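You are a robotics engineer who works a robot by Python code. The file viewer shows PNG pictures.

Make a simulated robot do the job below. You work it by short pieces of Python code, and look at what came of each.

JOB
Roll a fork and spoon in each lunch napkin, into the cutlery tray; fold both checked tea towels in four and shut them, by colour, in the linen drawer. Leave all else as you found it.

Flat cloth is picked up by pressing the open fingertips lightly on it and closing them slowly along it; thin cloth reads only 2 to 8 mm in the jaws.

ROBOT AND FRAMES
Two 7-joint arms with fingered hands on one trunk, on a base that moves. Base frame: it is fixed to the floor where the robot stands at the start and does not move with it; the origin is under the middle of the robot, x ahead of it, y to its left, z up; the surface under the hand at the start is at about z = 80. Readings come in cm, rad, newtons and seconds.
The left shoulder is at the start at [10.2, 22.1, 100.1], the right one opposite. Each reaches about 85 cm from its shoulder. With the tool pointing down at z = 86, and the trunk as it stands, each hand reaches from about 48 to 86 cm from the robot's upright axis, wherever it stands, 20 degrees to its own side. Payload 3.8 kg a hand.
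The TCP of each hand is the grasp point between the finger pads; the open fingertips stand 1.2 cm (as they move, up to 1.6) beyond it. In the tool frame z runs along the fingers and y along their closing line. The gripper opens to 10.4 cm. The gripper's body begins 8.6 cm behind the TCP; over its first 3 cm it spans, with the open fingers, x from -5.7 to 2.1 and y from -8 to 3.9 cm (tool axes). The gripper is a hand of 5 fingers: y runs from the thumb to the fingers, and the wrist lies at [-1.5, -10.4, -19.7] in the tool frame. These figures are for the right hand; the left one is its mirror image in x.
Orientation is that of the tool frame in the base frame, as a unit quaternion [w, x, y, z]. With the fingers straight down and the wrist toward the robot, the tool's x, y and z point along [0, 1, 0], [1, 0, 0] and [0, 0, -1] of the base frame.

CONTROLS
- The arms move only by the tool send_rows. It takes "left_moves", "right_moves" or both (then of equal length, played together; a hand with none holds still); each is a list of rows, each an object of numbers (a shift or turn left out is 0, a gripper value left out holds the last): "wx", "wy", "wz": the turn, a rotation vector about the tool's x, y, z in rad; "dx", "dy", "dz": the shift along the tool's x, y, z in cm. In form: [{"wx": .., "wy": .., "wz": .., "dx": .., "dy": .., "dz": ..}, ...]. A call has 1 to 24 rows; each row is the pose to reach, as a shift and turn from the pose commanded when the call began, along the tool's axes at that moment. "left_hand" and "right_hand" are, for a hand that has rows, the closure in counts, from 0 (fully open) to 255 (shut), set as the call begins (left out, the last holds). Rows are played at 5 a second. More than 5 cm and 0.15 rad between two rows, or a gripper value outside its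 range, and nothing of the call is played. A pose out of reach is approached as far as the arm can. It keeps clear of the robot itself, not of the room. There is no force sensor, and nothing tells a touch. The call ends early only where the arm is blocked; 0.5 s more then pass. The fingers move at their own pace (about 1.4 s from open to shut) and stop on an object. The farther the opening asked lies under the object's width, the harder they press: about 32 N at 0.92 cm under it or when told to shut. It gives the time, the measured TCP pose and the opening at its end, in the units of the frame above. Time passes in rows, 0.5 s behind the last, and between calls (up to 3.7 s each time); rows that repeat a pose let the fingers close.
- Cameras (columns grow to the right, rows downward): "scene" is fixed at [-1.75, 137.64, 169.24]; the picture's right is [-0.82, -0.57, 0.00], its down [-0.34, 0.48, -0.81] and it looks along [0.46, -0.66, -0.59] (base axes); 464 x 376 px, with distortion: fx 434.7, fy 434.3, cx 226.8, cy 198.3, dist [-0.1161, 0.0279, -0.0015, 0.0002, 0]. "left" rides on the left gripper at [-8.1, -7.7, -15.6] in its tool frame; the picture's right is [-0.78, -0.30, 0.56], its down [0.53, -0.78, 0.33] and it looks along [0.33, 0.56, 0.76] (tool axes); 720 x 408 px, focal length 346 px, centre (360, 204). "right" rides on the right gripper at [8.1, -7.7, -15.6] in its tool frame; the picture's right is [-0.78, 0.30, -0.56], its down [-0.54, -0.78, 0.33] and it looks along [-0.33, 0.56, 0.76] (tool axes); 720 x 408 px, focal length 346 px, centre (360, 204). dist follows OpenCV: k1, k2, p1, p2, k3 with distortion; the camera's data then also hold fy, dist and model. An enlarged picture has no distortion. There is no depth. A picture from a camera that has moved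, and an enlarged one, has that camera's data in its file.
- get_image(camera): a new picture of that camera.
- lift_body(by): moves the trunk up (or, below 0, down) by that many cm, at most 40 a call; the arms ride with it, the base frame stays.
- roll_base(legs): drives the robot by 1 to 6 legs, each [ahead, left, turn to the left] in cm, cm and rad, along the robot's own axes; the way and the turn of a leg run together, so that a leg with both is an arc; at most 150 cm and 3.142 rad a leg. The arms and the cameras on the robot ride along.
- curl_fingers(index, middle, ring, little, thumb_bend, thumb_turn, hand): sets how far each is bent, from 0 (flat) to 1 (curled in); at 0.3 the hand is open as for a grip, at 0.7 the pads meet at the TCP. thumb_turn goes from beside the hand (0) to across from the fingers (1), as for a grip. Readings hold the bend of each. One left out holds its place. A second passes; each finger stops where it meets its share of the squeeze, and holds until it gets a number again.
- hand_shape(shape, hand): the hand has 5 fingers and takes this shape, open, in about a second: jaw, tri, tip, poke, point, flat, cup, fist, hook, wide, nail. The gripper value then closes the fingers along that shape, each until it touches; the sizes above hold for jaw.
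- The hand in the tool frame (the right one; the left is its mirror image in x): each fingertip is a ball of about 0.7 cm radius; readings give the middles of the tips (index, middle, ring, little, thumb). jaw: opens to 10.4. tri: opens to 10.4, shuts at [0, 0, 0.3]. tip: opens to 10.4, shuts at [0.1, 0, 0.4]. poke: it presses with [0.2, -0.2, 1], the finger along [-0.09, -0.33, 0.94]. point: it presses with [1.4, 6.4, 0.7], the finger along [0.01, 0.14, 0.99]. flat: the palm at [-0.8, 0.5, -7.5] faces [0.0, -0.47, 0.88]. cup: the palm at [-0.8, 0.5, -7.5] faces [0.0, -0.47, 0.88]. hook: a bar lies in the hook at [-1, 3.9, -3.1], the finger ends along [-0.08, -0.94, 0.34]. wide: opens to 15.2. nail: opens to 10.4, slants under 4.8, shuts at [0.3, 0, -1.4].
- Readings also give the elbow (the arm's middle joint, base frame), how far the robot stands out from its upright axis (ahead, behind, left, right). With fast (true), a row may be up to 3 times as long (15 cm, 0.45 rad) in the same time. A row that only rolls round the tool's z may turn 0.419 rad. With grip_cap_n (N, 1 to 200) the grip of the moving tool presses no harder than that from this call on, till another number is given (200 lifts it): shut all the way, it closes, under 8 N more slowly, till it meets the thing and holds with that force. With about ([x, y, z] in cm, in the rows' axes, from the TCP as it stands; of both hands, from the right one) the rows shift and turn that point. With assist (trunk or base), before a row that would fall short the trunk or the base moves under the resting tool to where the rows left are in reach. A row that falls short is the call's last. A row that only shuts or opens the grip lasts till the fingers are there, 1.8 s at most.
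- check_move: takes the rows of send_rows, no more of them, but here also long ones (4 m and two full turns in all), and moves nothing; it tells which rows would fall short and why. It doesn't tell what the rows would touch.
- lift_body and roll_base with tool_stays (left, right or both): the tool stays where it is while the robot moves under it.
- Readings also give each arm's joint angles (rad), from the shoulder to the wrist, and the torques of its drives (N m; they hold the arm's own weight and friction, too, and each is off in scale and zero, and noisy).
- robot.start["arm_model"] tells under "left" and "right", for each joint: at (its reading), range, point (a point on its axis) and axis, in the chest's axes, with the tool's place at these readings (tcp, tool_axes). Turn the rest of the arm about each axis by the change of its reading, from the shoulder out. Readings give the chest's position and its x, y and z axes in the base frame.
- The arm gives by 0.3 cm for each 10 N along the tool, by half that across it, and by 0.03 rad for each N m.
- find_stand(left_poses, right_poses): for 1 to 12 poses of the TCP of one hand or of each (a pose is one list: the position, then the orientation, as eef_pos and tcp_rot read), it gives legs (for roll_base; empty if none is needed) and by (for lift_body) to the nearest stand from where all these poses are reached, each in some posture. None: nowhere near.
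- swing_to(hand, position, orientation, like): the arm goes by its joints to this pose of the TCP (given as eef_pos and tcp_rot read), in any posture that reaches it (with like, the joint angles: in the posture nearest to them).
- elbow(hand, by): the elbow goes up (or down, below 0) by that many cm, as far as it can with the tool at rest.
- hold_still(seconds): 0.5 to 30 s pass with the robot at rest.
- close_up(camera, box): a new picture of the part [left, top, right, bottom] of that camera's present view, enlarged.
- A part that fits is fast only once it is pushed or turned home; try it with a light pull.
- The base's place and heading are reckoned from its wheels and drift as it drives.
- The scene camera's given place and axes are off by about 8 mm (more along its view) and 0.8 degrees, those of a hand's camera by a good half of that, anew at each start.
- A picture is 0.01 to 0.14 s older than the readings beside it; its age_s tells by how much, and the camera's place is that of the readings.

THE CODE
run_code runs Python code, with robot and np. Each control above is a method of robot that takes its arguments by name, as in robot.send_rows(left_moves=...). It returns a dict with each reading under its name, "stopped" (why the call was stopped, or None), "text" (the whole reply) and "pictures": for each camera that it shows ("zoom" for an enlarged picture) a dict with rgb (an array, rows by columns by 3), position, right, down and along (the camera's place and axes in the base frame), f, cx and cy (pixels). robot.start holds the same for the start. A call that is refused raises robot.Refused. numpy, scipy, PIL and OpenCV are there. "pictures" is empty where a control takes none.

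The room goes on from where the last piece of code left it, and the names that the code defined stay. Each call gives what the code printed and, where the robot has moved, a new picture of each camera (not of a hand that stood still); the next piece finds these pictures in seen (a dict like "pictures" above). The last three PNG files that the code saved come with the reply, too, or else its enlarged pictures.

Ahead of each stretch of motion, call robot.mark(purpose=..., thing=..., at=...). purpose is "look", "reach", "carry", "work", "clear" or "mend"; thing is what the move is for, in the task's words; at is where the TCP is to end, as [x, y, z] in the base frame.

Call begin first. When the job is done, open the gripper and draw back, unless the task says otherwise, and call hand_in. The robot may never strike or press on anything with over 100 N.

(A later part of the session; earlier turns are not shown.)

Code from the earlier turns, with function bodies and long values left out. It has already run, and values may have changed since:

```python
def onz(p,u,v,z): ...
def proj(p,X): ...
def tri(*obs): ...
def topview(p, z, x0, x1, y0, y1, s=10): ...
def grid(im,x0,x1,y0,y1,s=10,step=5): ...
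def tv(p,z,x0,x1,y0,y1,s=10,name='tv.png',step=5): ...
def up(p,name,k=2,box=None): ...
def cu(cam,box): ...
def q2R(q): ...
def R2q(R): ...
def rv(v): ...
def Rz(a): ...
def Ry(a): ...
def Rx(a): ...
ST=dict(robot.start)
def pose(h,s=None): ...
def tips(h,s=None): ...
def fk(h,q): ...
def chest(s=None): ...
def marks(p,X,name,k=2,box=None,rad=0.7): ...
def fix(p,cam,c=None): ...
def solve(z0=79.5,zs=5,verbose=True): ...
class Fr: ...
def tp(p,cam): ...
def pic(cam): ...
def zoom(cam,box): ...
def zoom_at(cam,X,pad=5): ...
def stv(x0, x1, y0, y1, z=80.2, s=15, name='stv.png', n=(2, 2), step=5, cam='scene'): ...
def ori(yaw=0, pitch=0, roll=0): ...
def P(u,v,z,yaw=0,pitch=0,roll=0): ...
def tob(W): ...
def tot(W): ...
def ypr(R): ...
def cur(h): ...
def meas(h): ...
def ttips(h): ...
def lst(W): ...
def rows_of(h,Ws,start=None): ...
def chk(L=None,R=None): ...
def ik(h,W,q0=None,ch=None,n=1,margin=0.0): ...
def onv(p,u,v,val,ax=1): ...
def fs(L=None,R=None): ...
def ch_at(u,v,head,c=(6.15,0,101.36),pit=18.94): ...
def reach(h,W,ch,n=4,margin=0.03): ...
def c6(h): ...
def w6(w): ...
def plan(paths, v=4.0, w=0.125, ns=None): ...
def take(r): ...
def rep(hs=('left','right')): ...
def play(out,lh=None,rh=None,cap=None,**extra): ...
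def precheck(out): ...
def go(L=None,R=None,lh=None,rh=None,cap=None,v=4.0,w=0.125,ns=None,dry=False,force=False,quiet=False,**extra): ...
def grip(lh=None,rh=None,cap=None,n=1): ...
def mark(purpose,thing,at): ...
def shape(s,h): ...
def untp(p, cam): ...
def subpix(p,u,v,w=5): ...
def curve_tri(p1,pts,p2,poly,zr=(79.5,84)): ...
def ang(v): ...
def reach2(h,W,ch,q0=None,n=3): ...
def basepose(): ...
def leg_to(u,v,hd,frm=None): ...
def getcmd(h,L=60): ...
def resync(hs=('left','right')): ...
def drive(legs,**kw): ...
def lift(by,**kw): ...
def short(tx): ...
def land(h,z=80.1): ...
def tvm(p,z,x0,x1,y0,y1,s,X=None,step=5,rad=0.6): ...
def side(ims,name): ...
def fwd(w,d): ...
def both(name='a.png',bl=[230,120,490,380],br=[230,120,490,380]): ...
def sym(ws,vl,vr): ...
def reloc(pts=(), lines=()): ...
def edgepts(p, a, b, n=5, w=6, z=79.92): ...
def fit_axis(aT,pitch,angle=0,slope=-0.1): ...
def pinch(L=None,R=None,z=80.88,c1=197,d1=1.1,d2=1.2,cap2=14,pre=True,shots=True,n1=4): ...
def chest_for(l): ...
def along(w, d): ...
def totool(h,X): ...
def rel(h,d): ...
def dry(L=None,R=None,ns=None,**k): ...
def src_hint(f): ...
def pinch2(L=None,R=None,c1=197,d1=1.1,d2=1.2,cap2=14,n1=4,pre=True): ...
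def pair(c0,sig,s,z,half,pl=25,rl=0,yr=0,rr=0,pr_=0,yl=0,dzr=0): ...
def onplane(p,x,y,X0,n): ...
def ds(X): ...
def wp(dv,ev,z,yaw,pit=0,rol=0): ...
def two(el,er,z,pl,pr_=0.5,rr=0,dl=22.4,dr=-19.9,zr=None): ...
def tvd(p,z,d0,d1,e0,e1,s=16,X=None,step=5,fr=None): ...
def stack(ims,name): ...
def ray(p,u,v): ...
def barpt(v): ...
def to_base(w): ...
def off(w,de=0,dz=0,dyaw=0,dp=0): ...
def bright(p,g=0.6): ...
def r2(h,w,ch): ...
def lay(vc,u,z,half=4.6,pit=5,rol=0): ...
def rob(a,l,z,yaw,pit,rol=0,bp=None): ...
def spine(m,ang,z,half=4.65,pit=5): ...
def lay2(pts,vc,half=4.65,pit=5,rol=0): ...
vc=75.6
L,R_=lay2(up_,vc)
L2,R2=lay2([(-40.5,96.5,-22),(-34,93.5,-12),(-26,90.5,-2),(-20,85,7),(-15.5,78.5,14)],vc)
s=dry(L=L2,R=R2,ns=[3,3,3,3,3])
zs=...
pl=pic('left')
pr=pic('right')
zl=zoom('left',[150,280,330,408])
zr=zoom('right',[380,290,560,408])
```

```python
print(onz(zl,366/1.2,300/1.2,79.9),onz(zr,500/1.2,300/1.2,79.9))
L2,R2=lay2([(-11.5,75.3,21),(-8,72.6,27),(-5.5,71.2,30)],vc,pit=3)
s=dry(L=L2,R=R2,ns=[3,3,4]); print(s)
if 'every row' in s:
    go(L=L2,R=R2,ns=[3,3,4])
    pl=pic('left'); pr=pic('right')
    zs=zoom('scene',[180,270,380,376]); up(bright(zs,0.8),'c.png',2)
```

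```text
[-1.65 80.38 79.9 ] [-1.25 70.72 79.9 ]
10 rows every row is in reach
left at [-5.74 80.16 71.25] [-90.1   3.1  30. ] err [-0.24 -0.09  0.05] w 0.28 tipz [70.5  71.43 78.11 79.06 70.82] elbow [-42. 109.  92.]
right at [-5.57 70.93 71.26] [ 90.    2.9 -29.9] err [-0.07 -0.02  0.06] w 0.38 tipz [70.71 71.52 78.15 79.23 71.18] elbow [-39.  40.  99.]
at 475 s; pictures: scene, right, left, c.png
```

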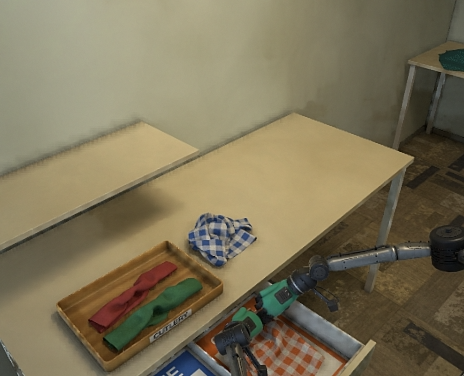

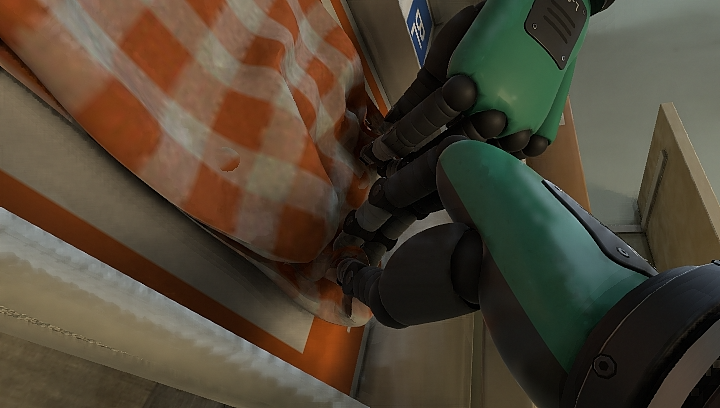

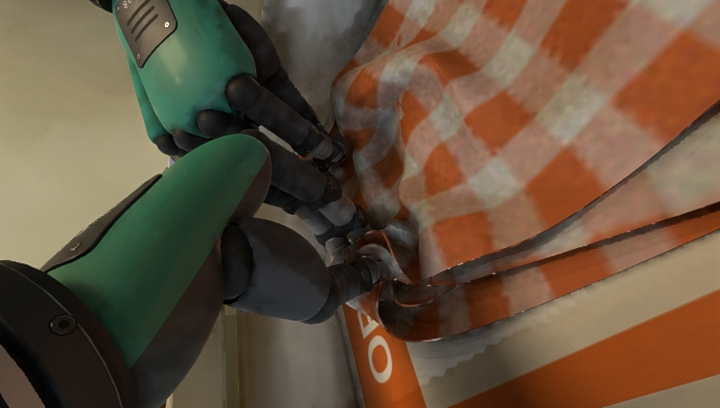

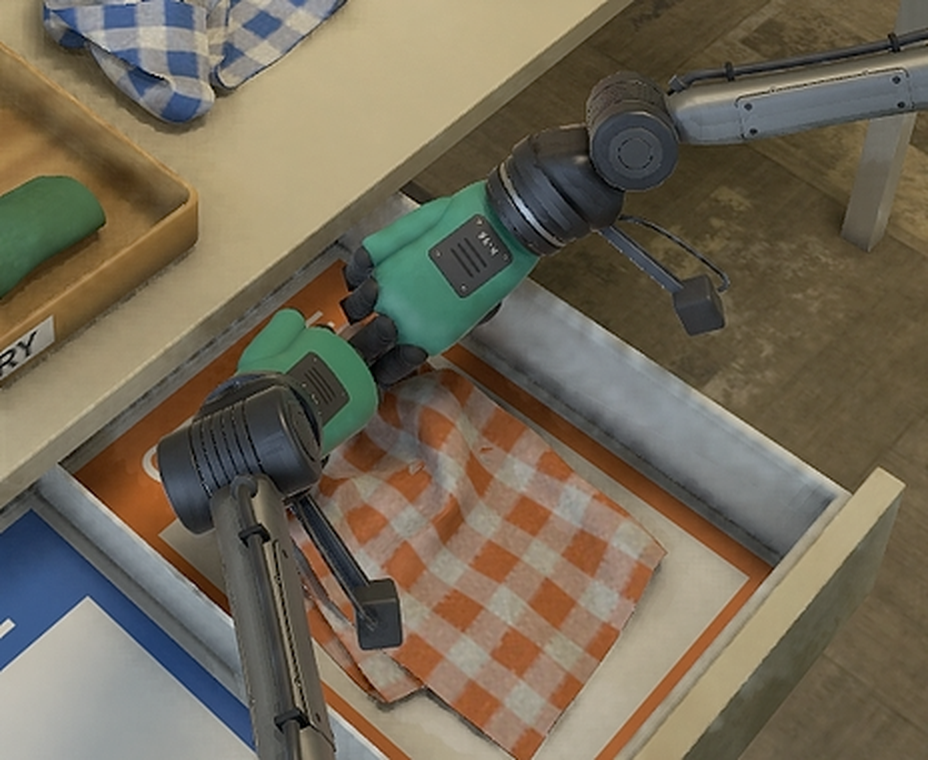

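```python
tvm(zs,68.9,-35,5,60,95,22).save('a.png')
zl=zoom('left',[300,190,560,360]); up(bright(zl,0.6),'b.png',1.8)
zr=zoom('right',[180,190,420,350]); up(bright(zr,0.6),'c.png',1.8)
```

```text
at 475 s; pictures: a.png, b.png, c.png
```

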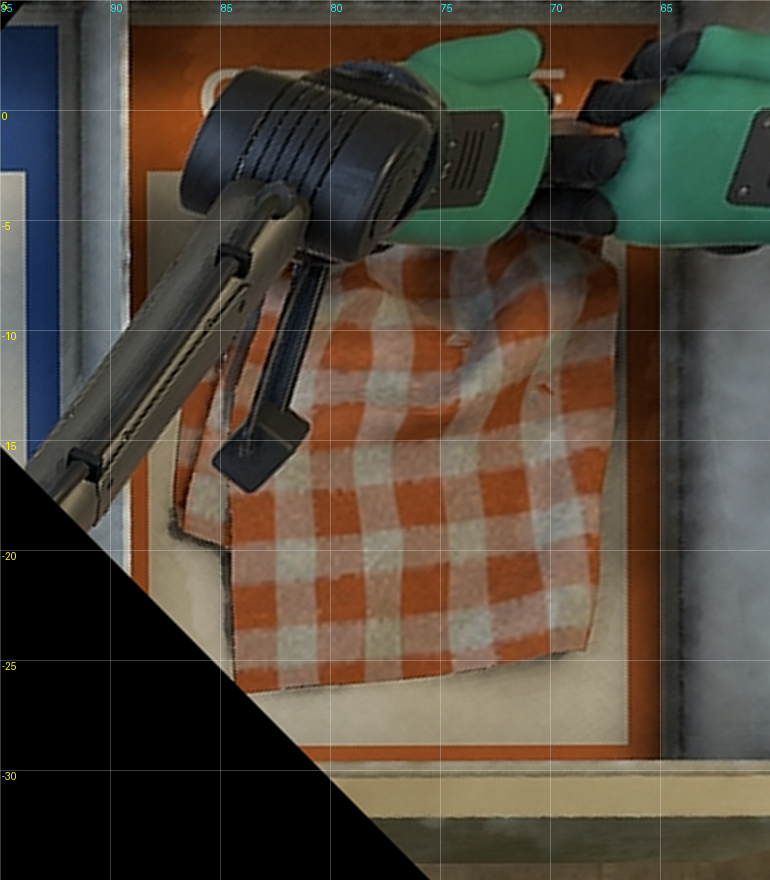

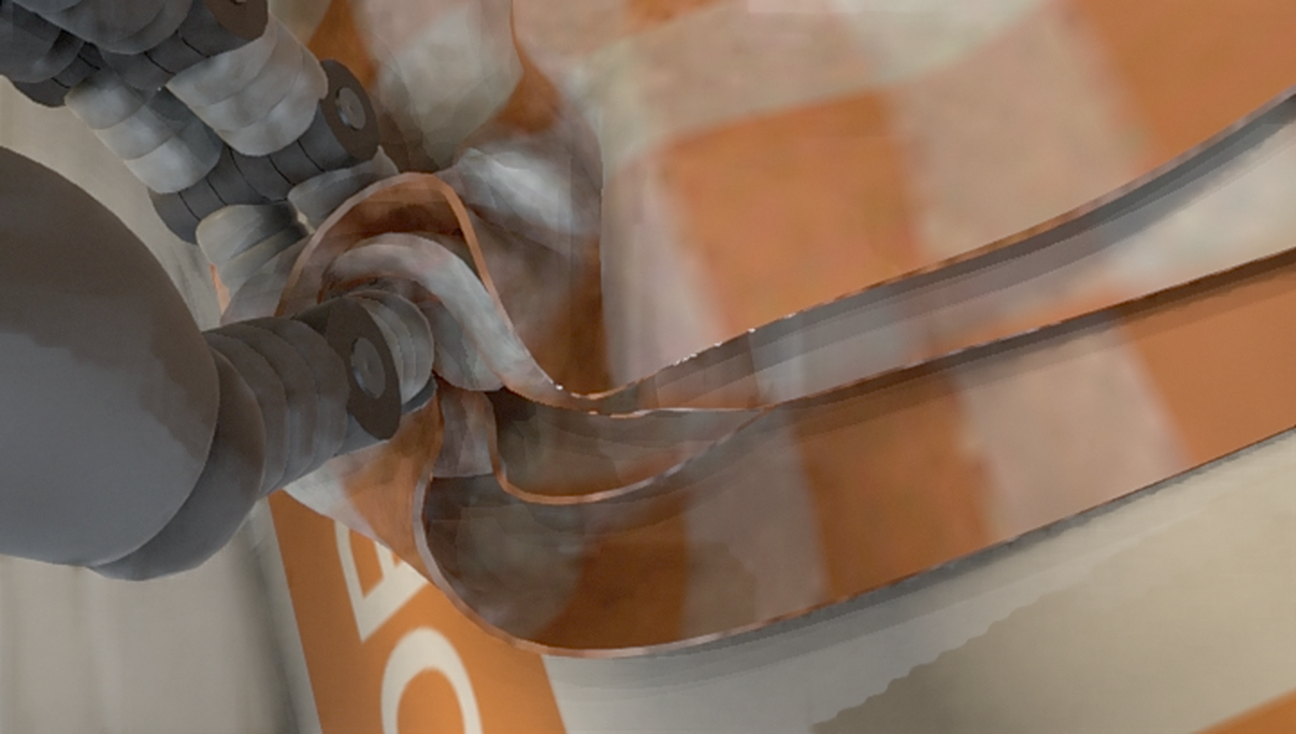

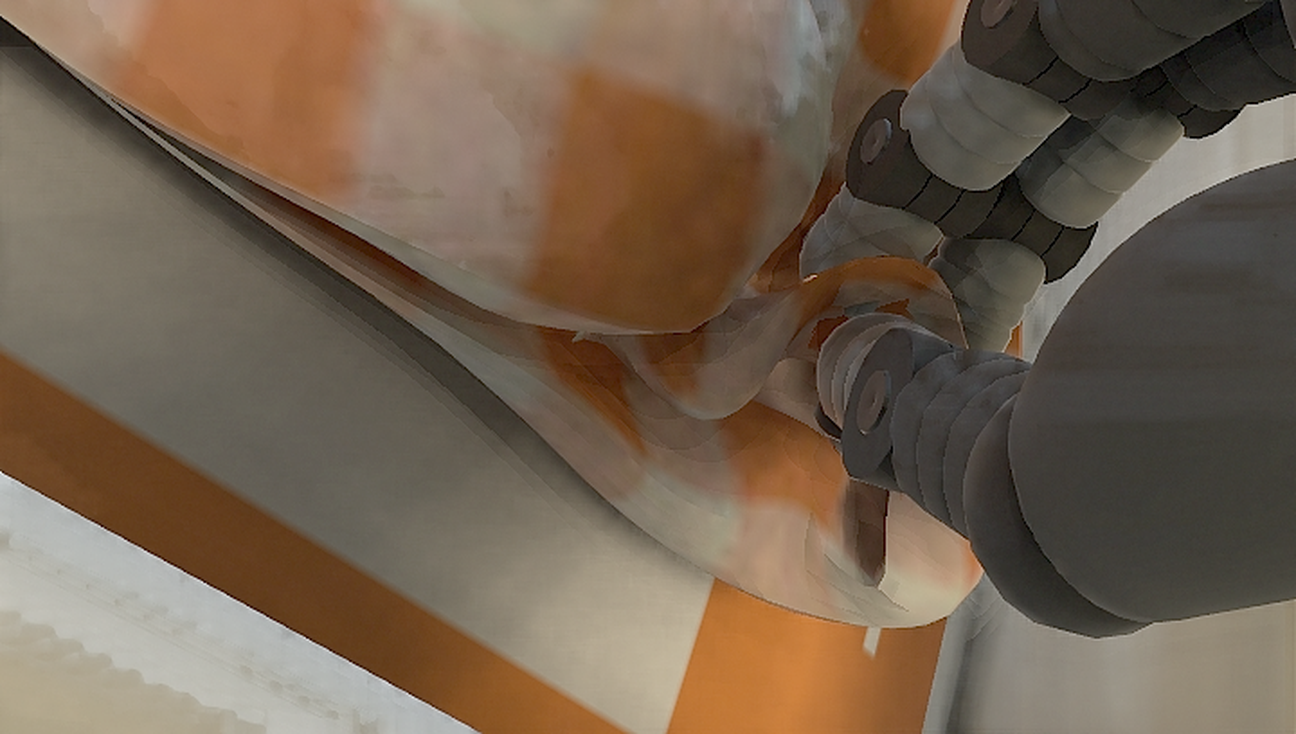

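```python
print(c6('left'),c6('right'))
w=(-5.7,85.3,71.2,-90,3,30)
s=dry(L=[w],ns=[7]); print(s)
if 'every row' in s:
    mark('work','orange tea towel',w[:3])
    go(L=[w],lh=255,cap=3,ns=[7])
    zs=zoom('scene',[180,270,380,376]); up(bright(zs,0.8),'c.png',2)
```

```text
[ -5.5   80.25  71.2  -90.     3.    30.  ] [ -5.5   70.95  71.2   90.     3.   -30.  ]
7 rows every row is in reach
left at [-5.74 85.23 71.14] [-90.1   3.2  30. ] err [-0.04 -0.07 -0.06] w 0.0 tipz [70.28 71.25 77.3  78.42 70.84] elbow [-43. 111.  92.]
at 477 s; pictures: scene, left, c.png
```

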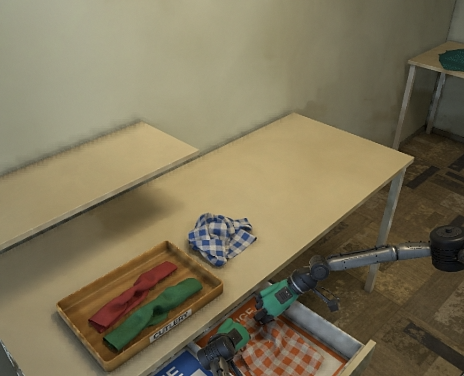

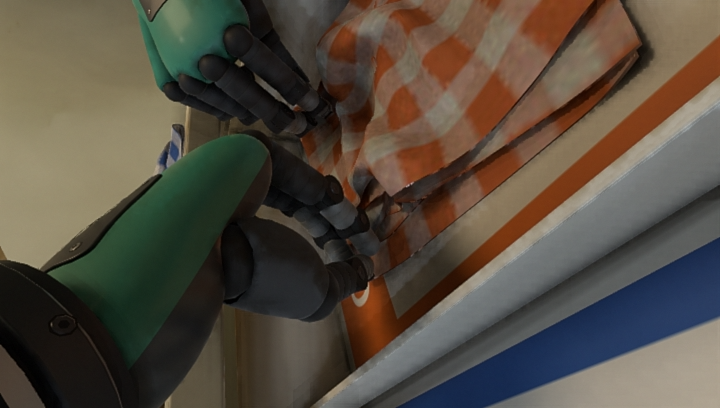

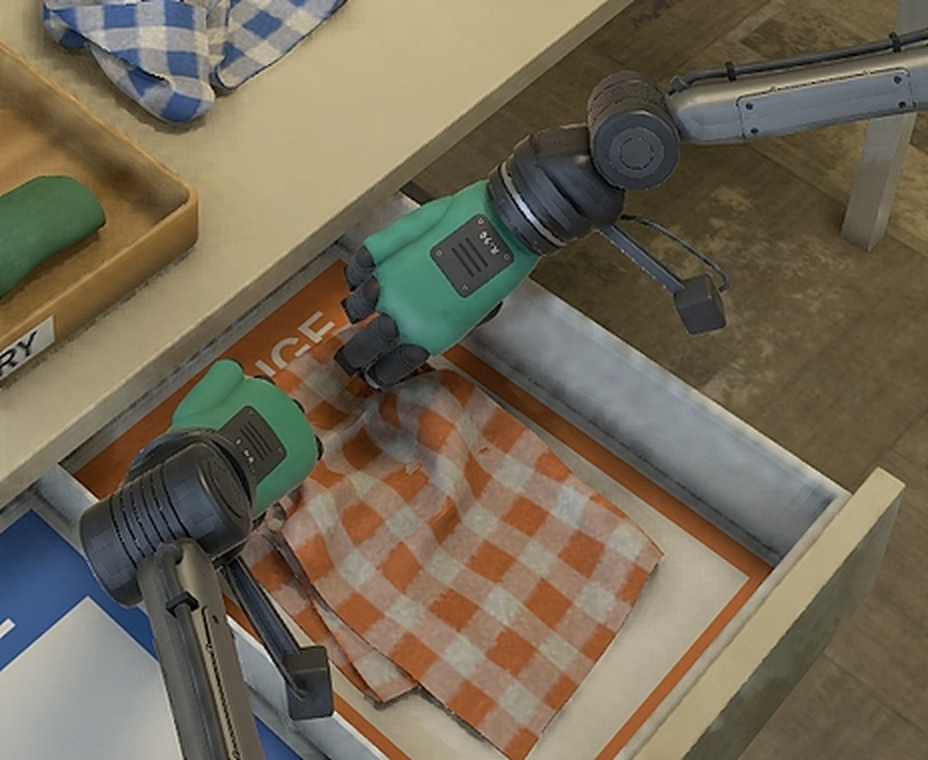

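```python
zl=zoom('left',[290,110,530,300]); up(bright(zl,0.6),'b.png',2)
zl2=zoom('left',[500,0,720,150]); up(bright(zl2,0.6),'c.png',1.6)
pl=pic('left')
side([tvm(bright(pl,0.7),69.3,-32,5,62,92,22),tvm(zs,69.3,-32,5,62,92,22)],'a.png')
```

```text
at 477 s; pictures: b.png, c.png, a.png
```

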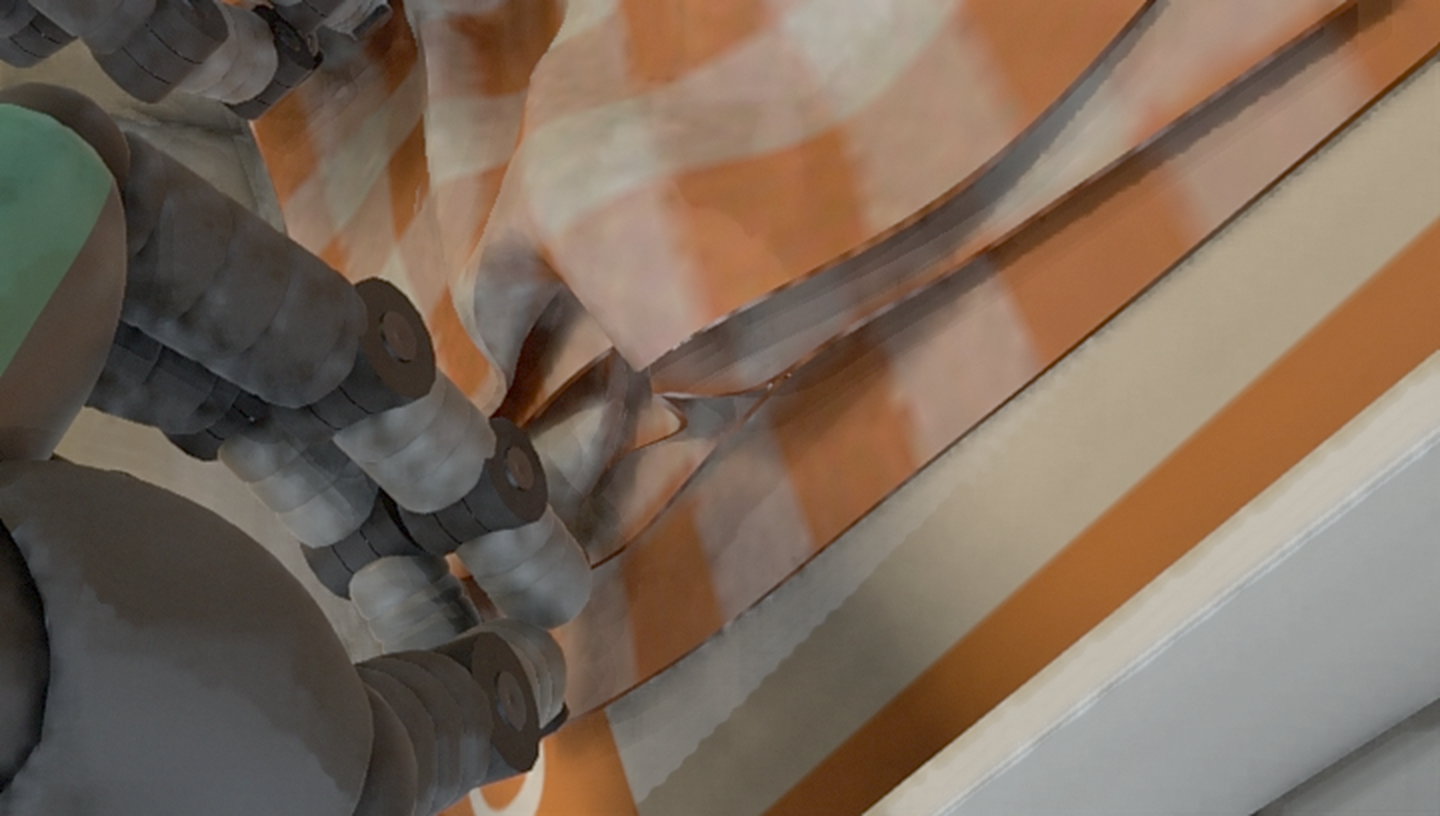

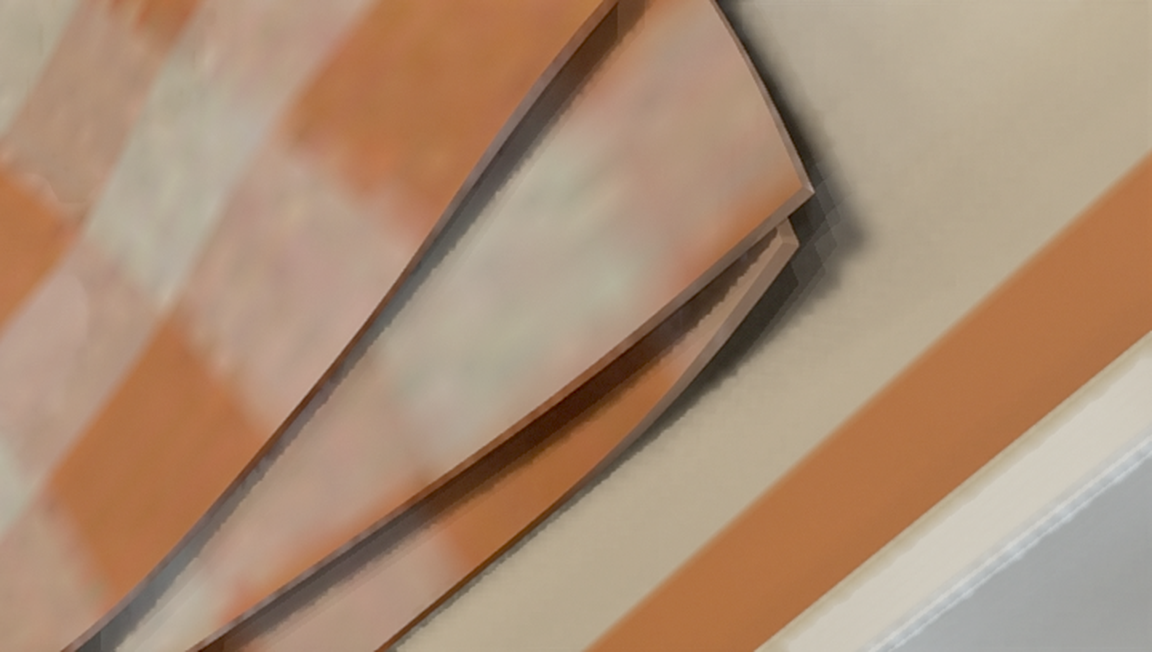

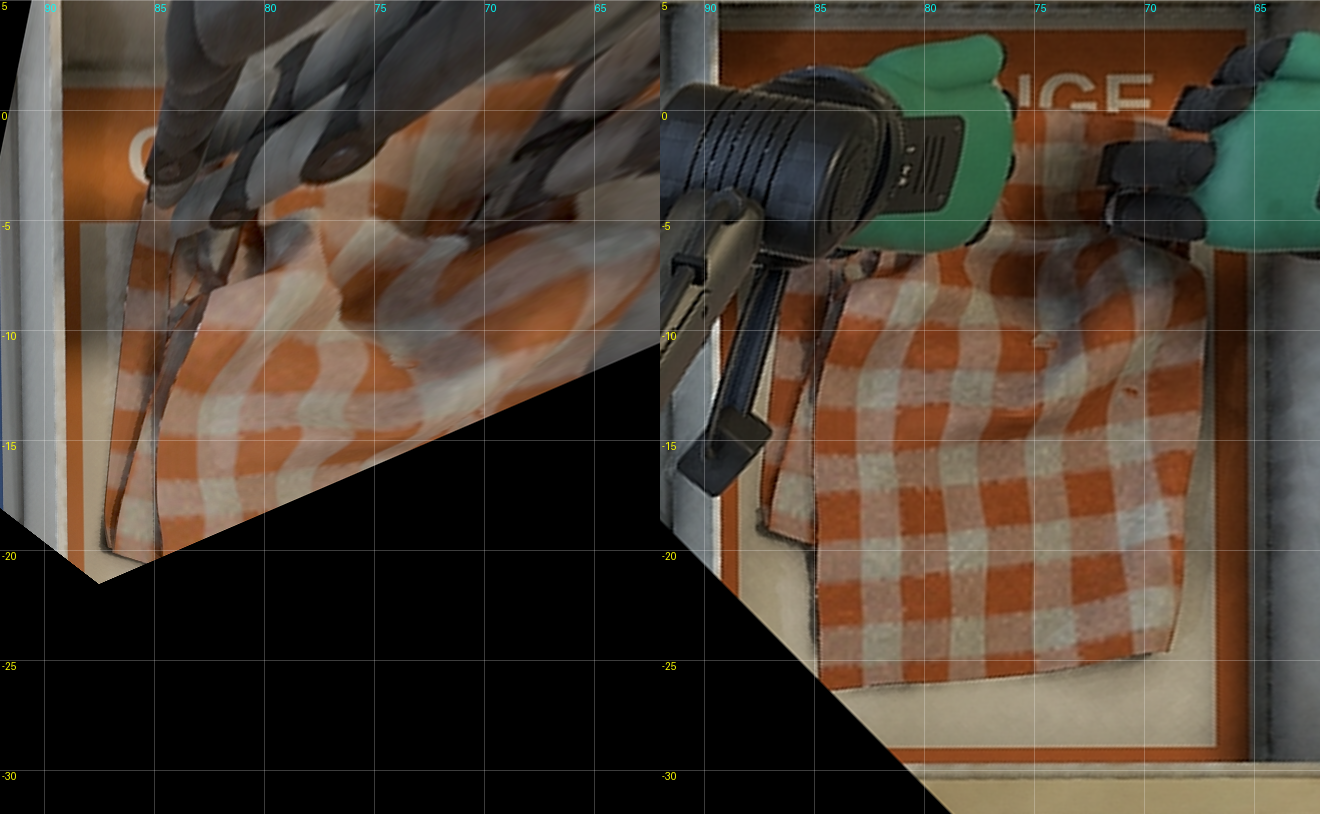

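```python
zd=zoom('left',[420,150,720,408]); up(bright(zd,0.8),'b.png',1.5)
zs2=zoom('scene',[175,325,265,376]); up(bright(zs2,0.8),'c.png',2)
pr=pic('right'); print(pl['position'],pr['position'])
zr=zoom('right',[300,0,480,130]); up(bright(zr,0.7),'a.png',1.5)
```

```text
[-20.65  93.76  80.07] [-20.54  62.32  80.7 ]
at 477 s; pictures: b.png, c.png, a.png
```

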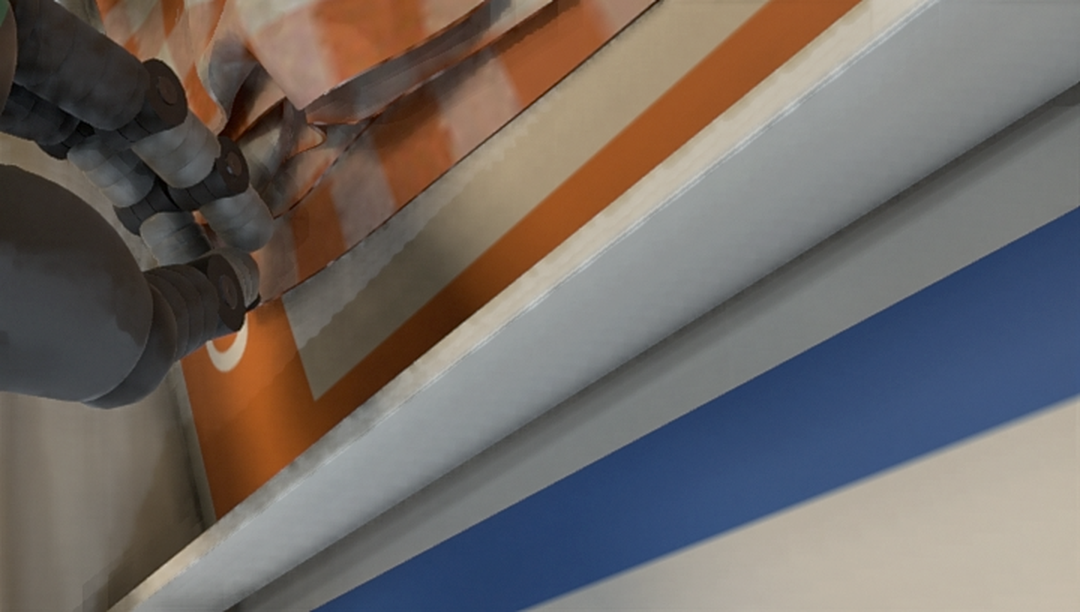

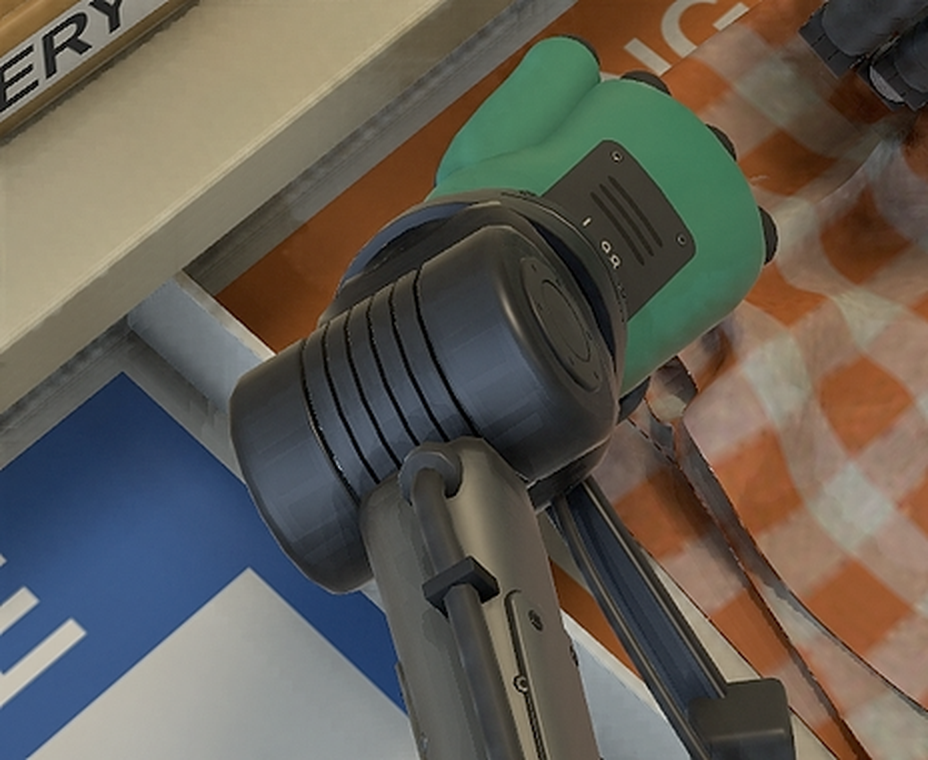

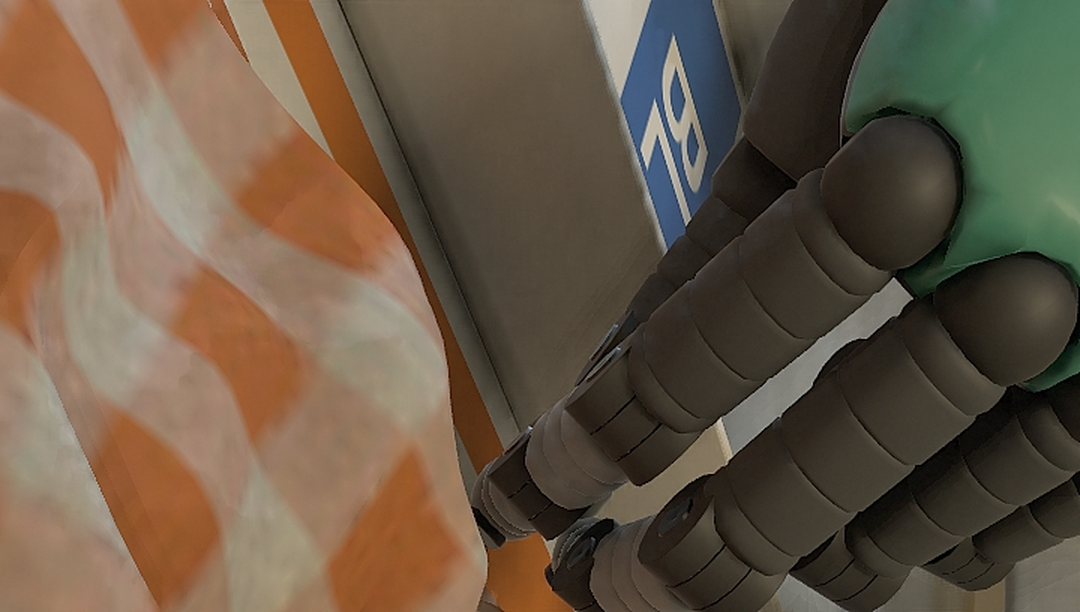

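```python
def line_u(p1,a,p2,b):
    # line parallel to u seen at pixel a in p1, b in p2 -> (v,z)
    o=[]
    for p,q in ((p1,a),(p2,b)):
        X=onz(p,q[0],q[1],60.); c=np.array(p['position']); o.append((c[1:],(X-c)[1:]))
    A=np.array([o[0][1],-o[1][1]]).T; t=np.linalg.solve(A,o[1][0]-o[0][0]); return o[0][0]+t[0]*o[0][1]
print('top right edge',line_u(zd,(600/1.5,216/1.5),zr,(605/1.5,65/1.5)))
print('top left edge',line_u(zd,(600/1.5,256/1.5),zr,(612/1.5,65/1.5)))
print('base left',onz(zd,600/1.5,378/1.5,68.5),'base right',onz(zr,400/1.5,150/1.5,68.5))
print('blue edge',onz(zd,600/1.5,462/1.5,68.5), 'white corner',onz(zd,316/1.5,400/1.5,68.5))
for zz in (68.4,68.8,69.2,69.6):
    print(zz,onz(zl2,812/1.6,190/1.6,zz),onz(zl2,797/1.6,240/1.6,zz),onz(zl2,615/1.6,3/1.6,zz+0.6))
r=tri((zs,383/2,703/2),(zl2,812/1.6,190/1.6)); print(r)
r=tri((zs,749/2,577/2),(zs,749/2,577/2)) if False else None
```

```text
top right edge [90.41 72.37]
top left edge [90.76 72.38]
base left [-11.79  90.81  68.5 ] base right [-10.14  90.24  68.5 ]
blue edge [-11.03  91.86  68.5 ] white corner [-4.08 88.   68.5 ]
68.4 [-20.07  86.31  68.4 ] [-19.82  86.51  68.4 ] [-20.31  84.46  69.  ]
68.8 [-20.09  86.57  68.8 ] [-19.85  86.75  68.8 ] [-20.32  84.8   69.4 ]
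69.2 [-20.11  86.82  69.2 ] [-19.88  87.    69.2 ] [-20.33  85.13  69.8 ]
69.6 [-20.13  87.08  69.6 ] [-19.9   87.25  69.6 ] [-20.34  85.47  70.2 ]
(array([-20.21,  88.55,  72.09]), [0.11, 0.11])
at 477 s; pictures: none, as the robot has not moved
```

```python
A=[(-9.5,85.8,75.5,-72,3,24),(-16,86.2,77,-32,2,14)]
B=[(-18.6,86.15,74,-8,2,10),(-18.6,86.15,71.3,-3,2,10)]
Cw=[(-18.6,86.15,69.5,-3,2,10),(-17.4,86.1,69.5,-3,2,10),(-24.5,85.9,70.2,-3,2,10)]
print(dry(L=A+B+Cw,ns=[3,5,3,2,1,1,3]))
```

```text
19 rows every row is in reach
at 477 s; pictures: scene
```

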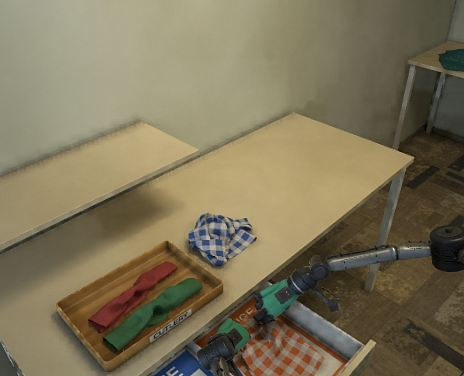

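```python
mark('mend','orange tea towel',[-18.6,86.15,69.5])
go(L=A,ns=[3,5],cap=14,quiet=True)
shape('tip','left')
go(L=B,lh=172,ns=[3,3])
print(ST['left_fingertips']); print(ttips('left'))
zl=zoom('left',[260,170,540,380]); marks(bright(zl,0.7),land('left',68.9)[[0,-1]],'b.png',2,rad=0.7)
```

```text
left at [-18.67  86.09  71.32] [-3.2  1.9  9.9] err [-0.07 -0.06  0.02] w 3.19 tipz [70.99 76.07 77.17 77.99 70.97] elbow [-49. 112.  88.]
[[-0.06, 2.3, 0.4], [0.93, -0.35, -4.67], [2.53, -0.68, -5.52], [3.67, -0.75, -6.16], [0.02, -2.39, 0.28]]
[[-16.36  85.97  70.99]
 [-19.17  86.23  76.07]
 [-19.46  87.67  77.17]
 [-19.5   88.69  77.99]
 [-21.04  86.29  70.97]]
at 482 s; pictures: scene, left, b.png
```

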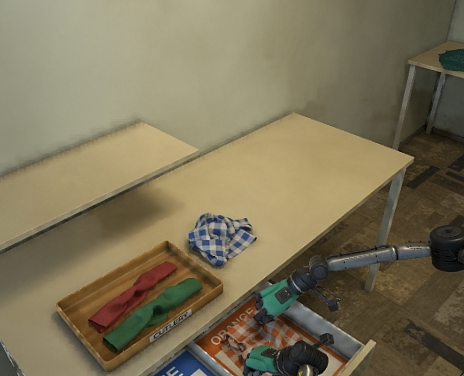

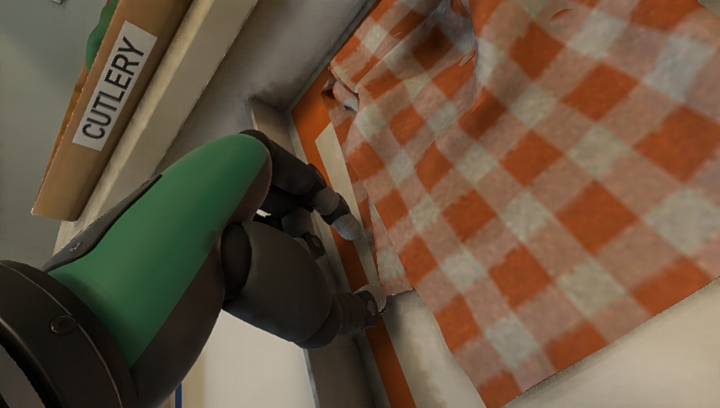

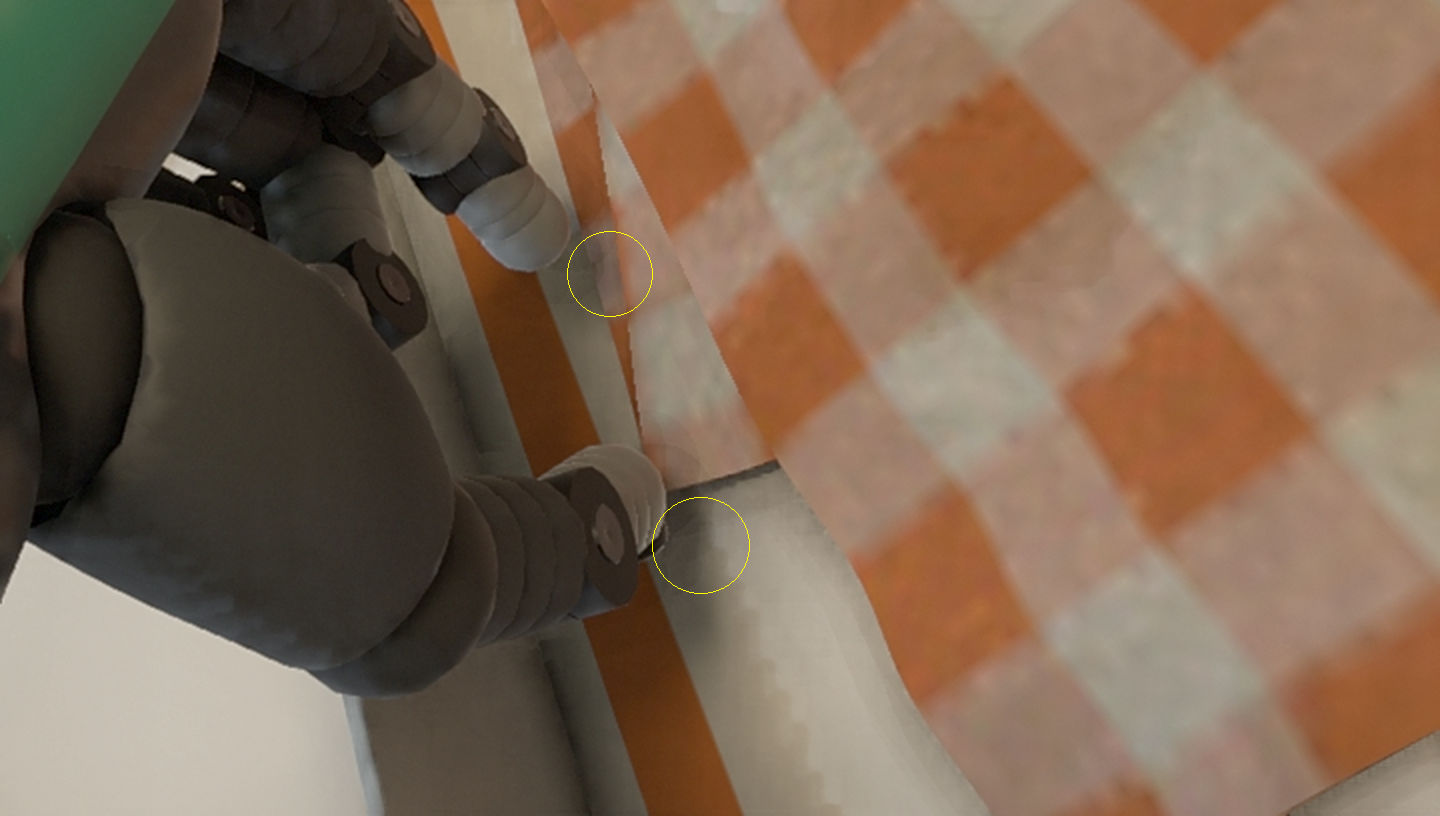

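```python
for nm,a,b in (('upper edge',(712,325),(385,305)),('upper edge2',(668,238),(165,550)),('inner edge',(630,305),(430,490)),('outer edge',(605,310),(445,598)),('inner corner',(652,496),(810,190))):
    r=tri((zl,a[0]/2,a[1]/2),(zl2,b[0]/1.6,b[1]/1.6)); print(nm,r)
r=tri((pic('left'),316,141),(zd,316/1.5,400/1.5)); print('white corner',r)
```

```text
upper edge (array([-18.12,  84.63,  68.86]), [0.17, 0.17])
upper edge2 (array([-15.91,  84.79,  68.89]), [0.56, 0.56])
inner edge (array([-17.13,  85.95,  68.72]), [0.12, 0.12])
outer edge (array([-16.65,  86.62,  68.45]), [0.07, 0.07])
inner corner (array([-20.08,  86.69,  69.03]), [0.02, 0.02])
white corner (array([-3.78, 87.88, 68.26]), [0.02, 0.02])
at 482 s; pictures: none, as the robot has not moved
```

```python
gl=(-18.55,85.75,69.22,-3,2,10)
pinch2(L=gl,c1=205,d1=0.9,d2=1.0)
zl=zoom('left',[260,170,540,380]); up(bright(zl,0.7),'b.png',2)
```

```text
left at [-18.67  85.67  69.67] [-3.1  2.   9.9] err [-0.12 -0.08  0.45] w 3.34 tipz [69.32 74.42 75.52 76.34 69.29] elbow [-49. 111.  87.]
left at [-17.67  85.63  69.6 ] [-3.2  2.4  9.9] err [-0.11 -0.07  0.38] w 0.97 tipz [69.32 75.55 76.43 77.13 69.37] elbow [-49. 111.  87.]
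[[-0.31, 0.83, 0.27], [0.81, -0.15, -5.91], [2.52, -0.41, -6.52], [3.72, -0.46, -7.02], [-0.04, -0.76, 0.19]]
at 486 s; pictures: scene, left, b.png
```

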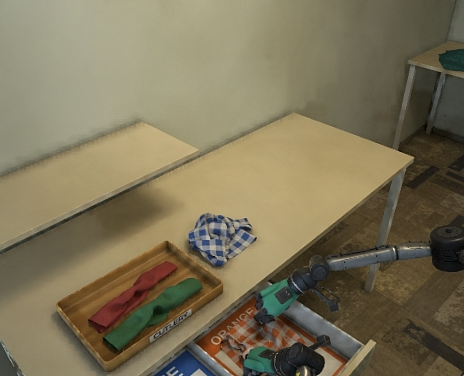

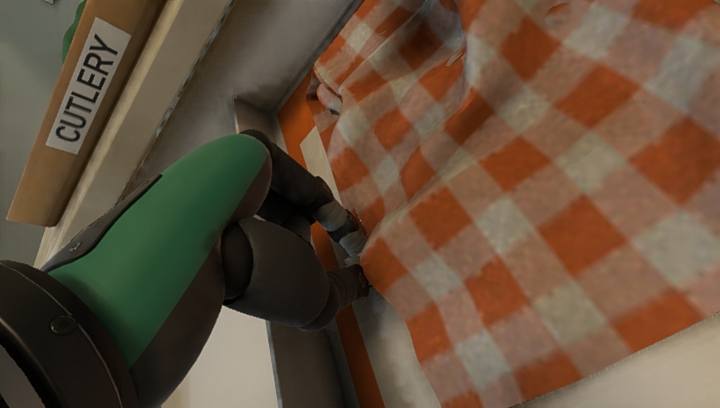

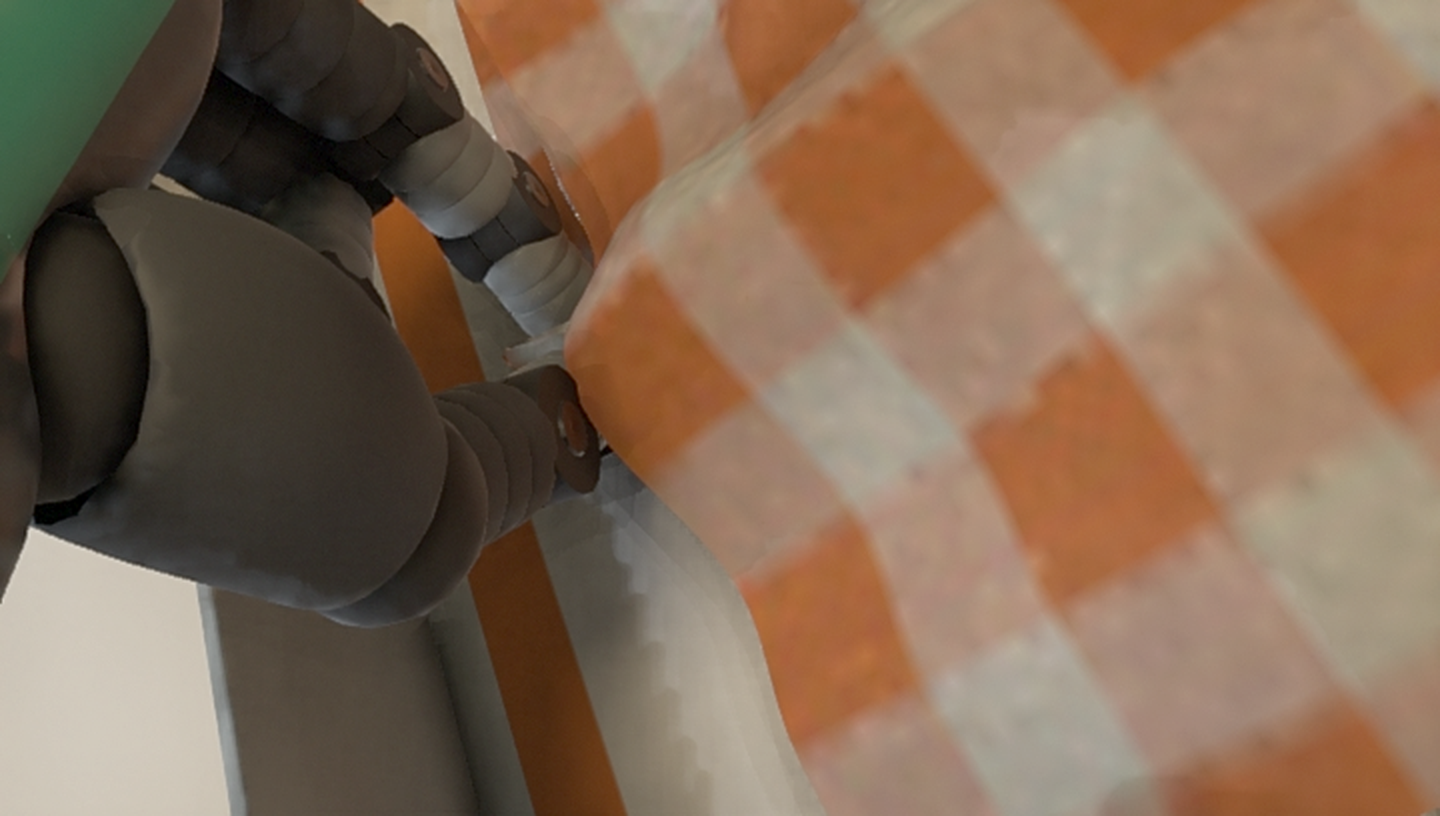

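```python
L=[(-18.3,85.9,69.95,-3,2.3,10),(-23.8,85.9,69.95,-3,2.3,10)]
mark('mend','orange tea towel',L[-1][:3])
go(L=L,ns=[2,6])
zl=zoom('left',[260,130,620,408]); up(bright(zl,0.7),'b.png',2)
zs=zoom('scene',[180,270,380,376]); up(bright(zs,0.8),'c.png',2)
```

```text
left at [-23.79  85.8   69.87] [-3.2  2.4  9.9] err [ 0.01 -0.1  -0.08] w 0.62 tipz [69.63 75.82 76.83 77.4  69.56] elbow [-51. 113.  87.]
at 489 s; pictures: scene, left, b.png, c.png
```

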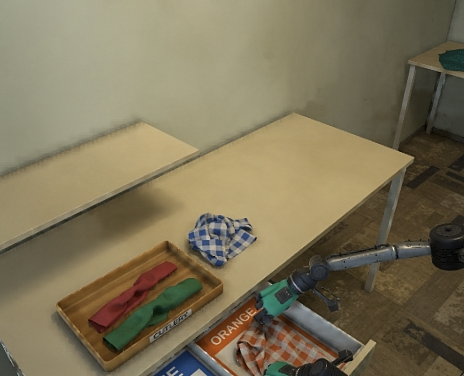

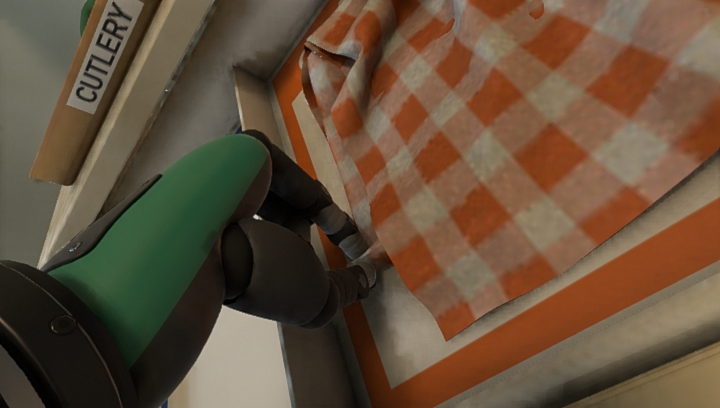

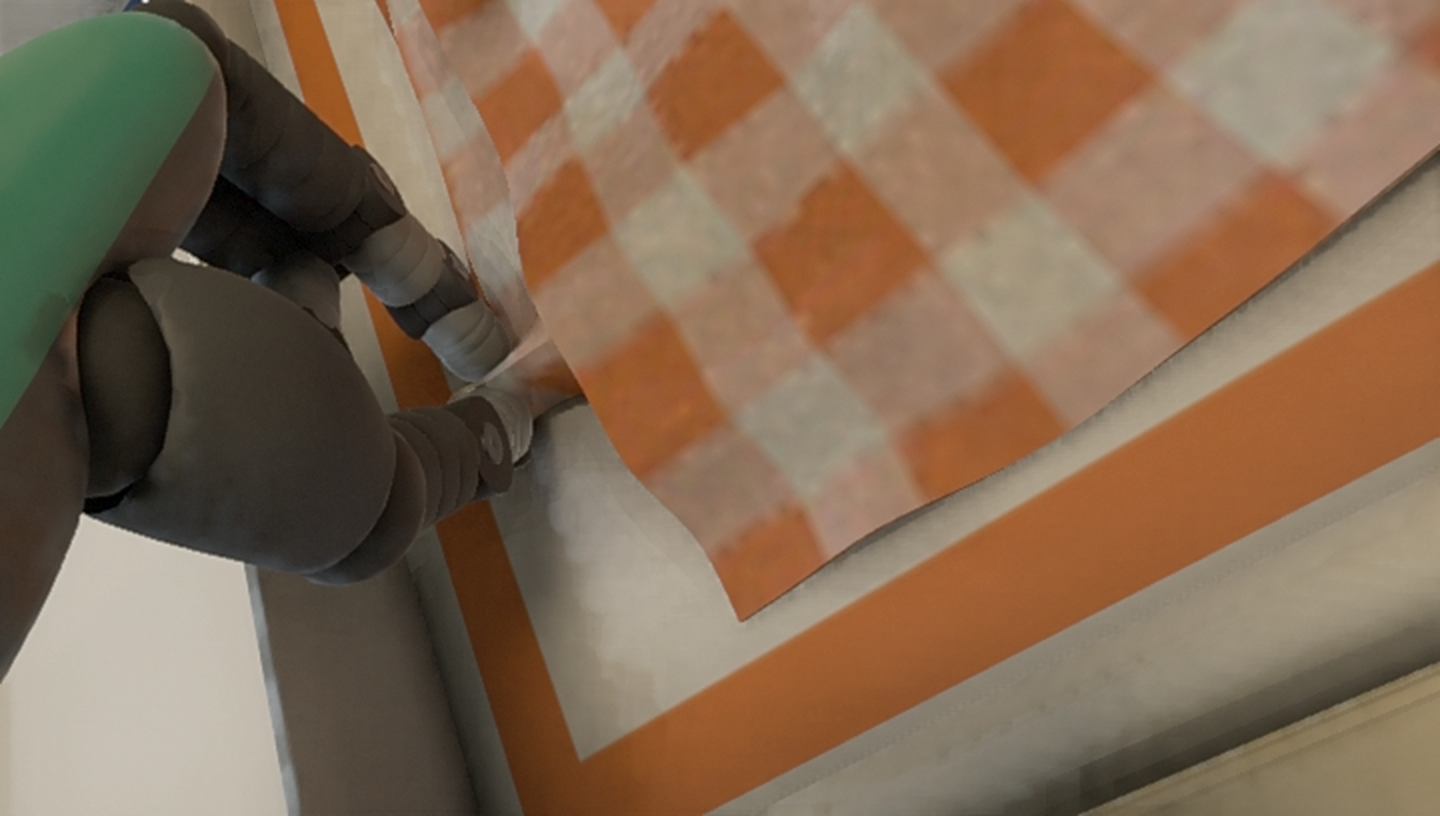

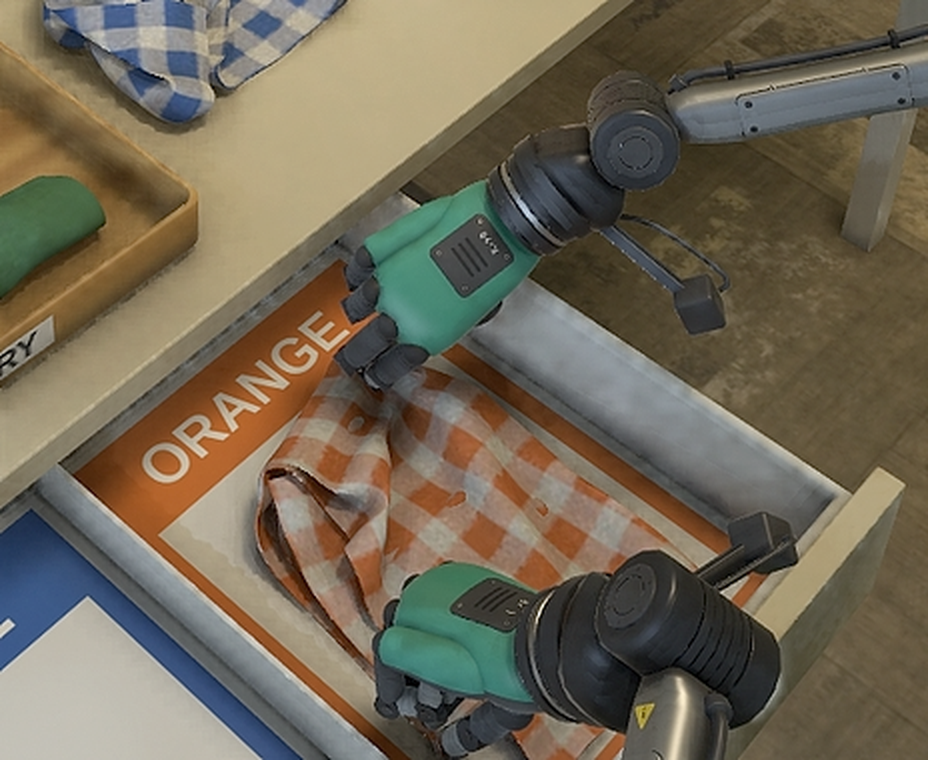

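```python
pl=pic('left'); pr=pic('right')
side([tvm(bright(pl,0.7),69.0,-34,3,62,92,18),tvm(zs,69.3,-34,3,62,92,18),tvm(bright(pr,0.6),69.0,-34,3,62,92,18)],'a.png')
z4=zoom('scene',[225,335,300,376]); up(bright(z4,0.8),'c.png',2)
zl3=zoom('left',[270,0,470,150]); up(bright(zl3,0.7),'b.png',1.6)
```

```text
at 494 s; pictures: a.png, c.png, b.png
```

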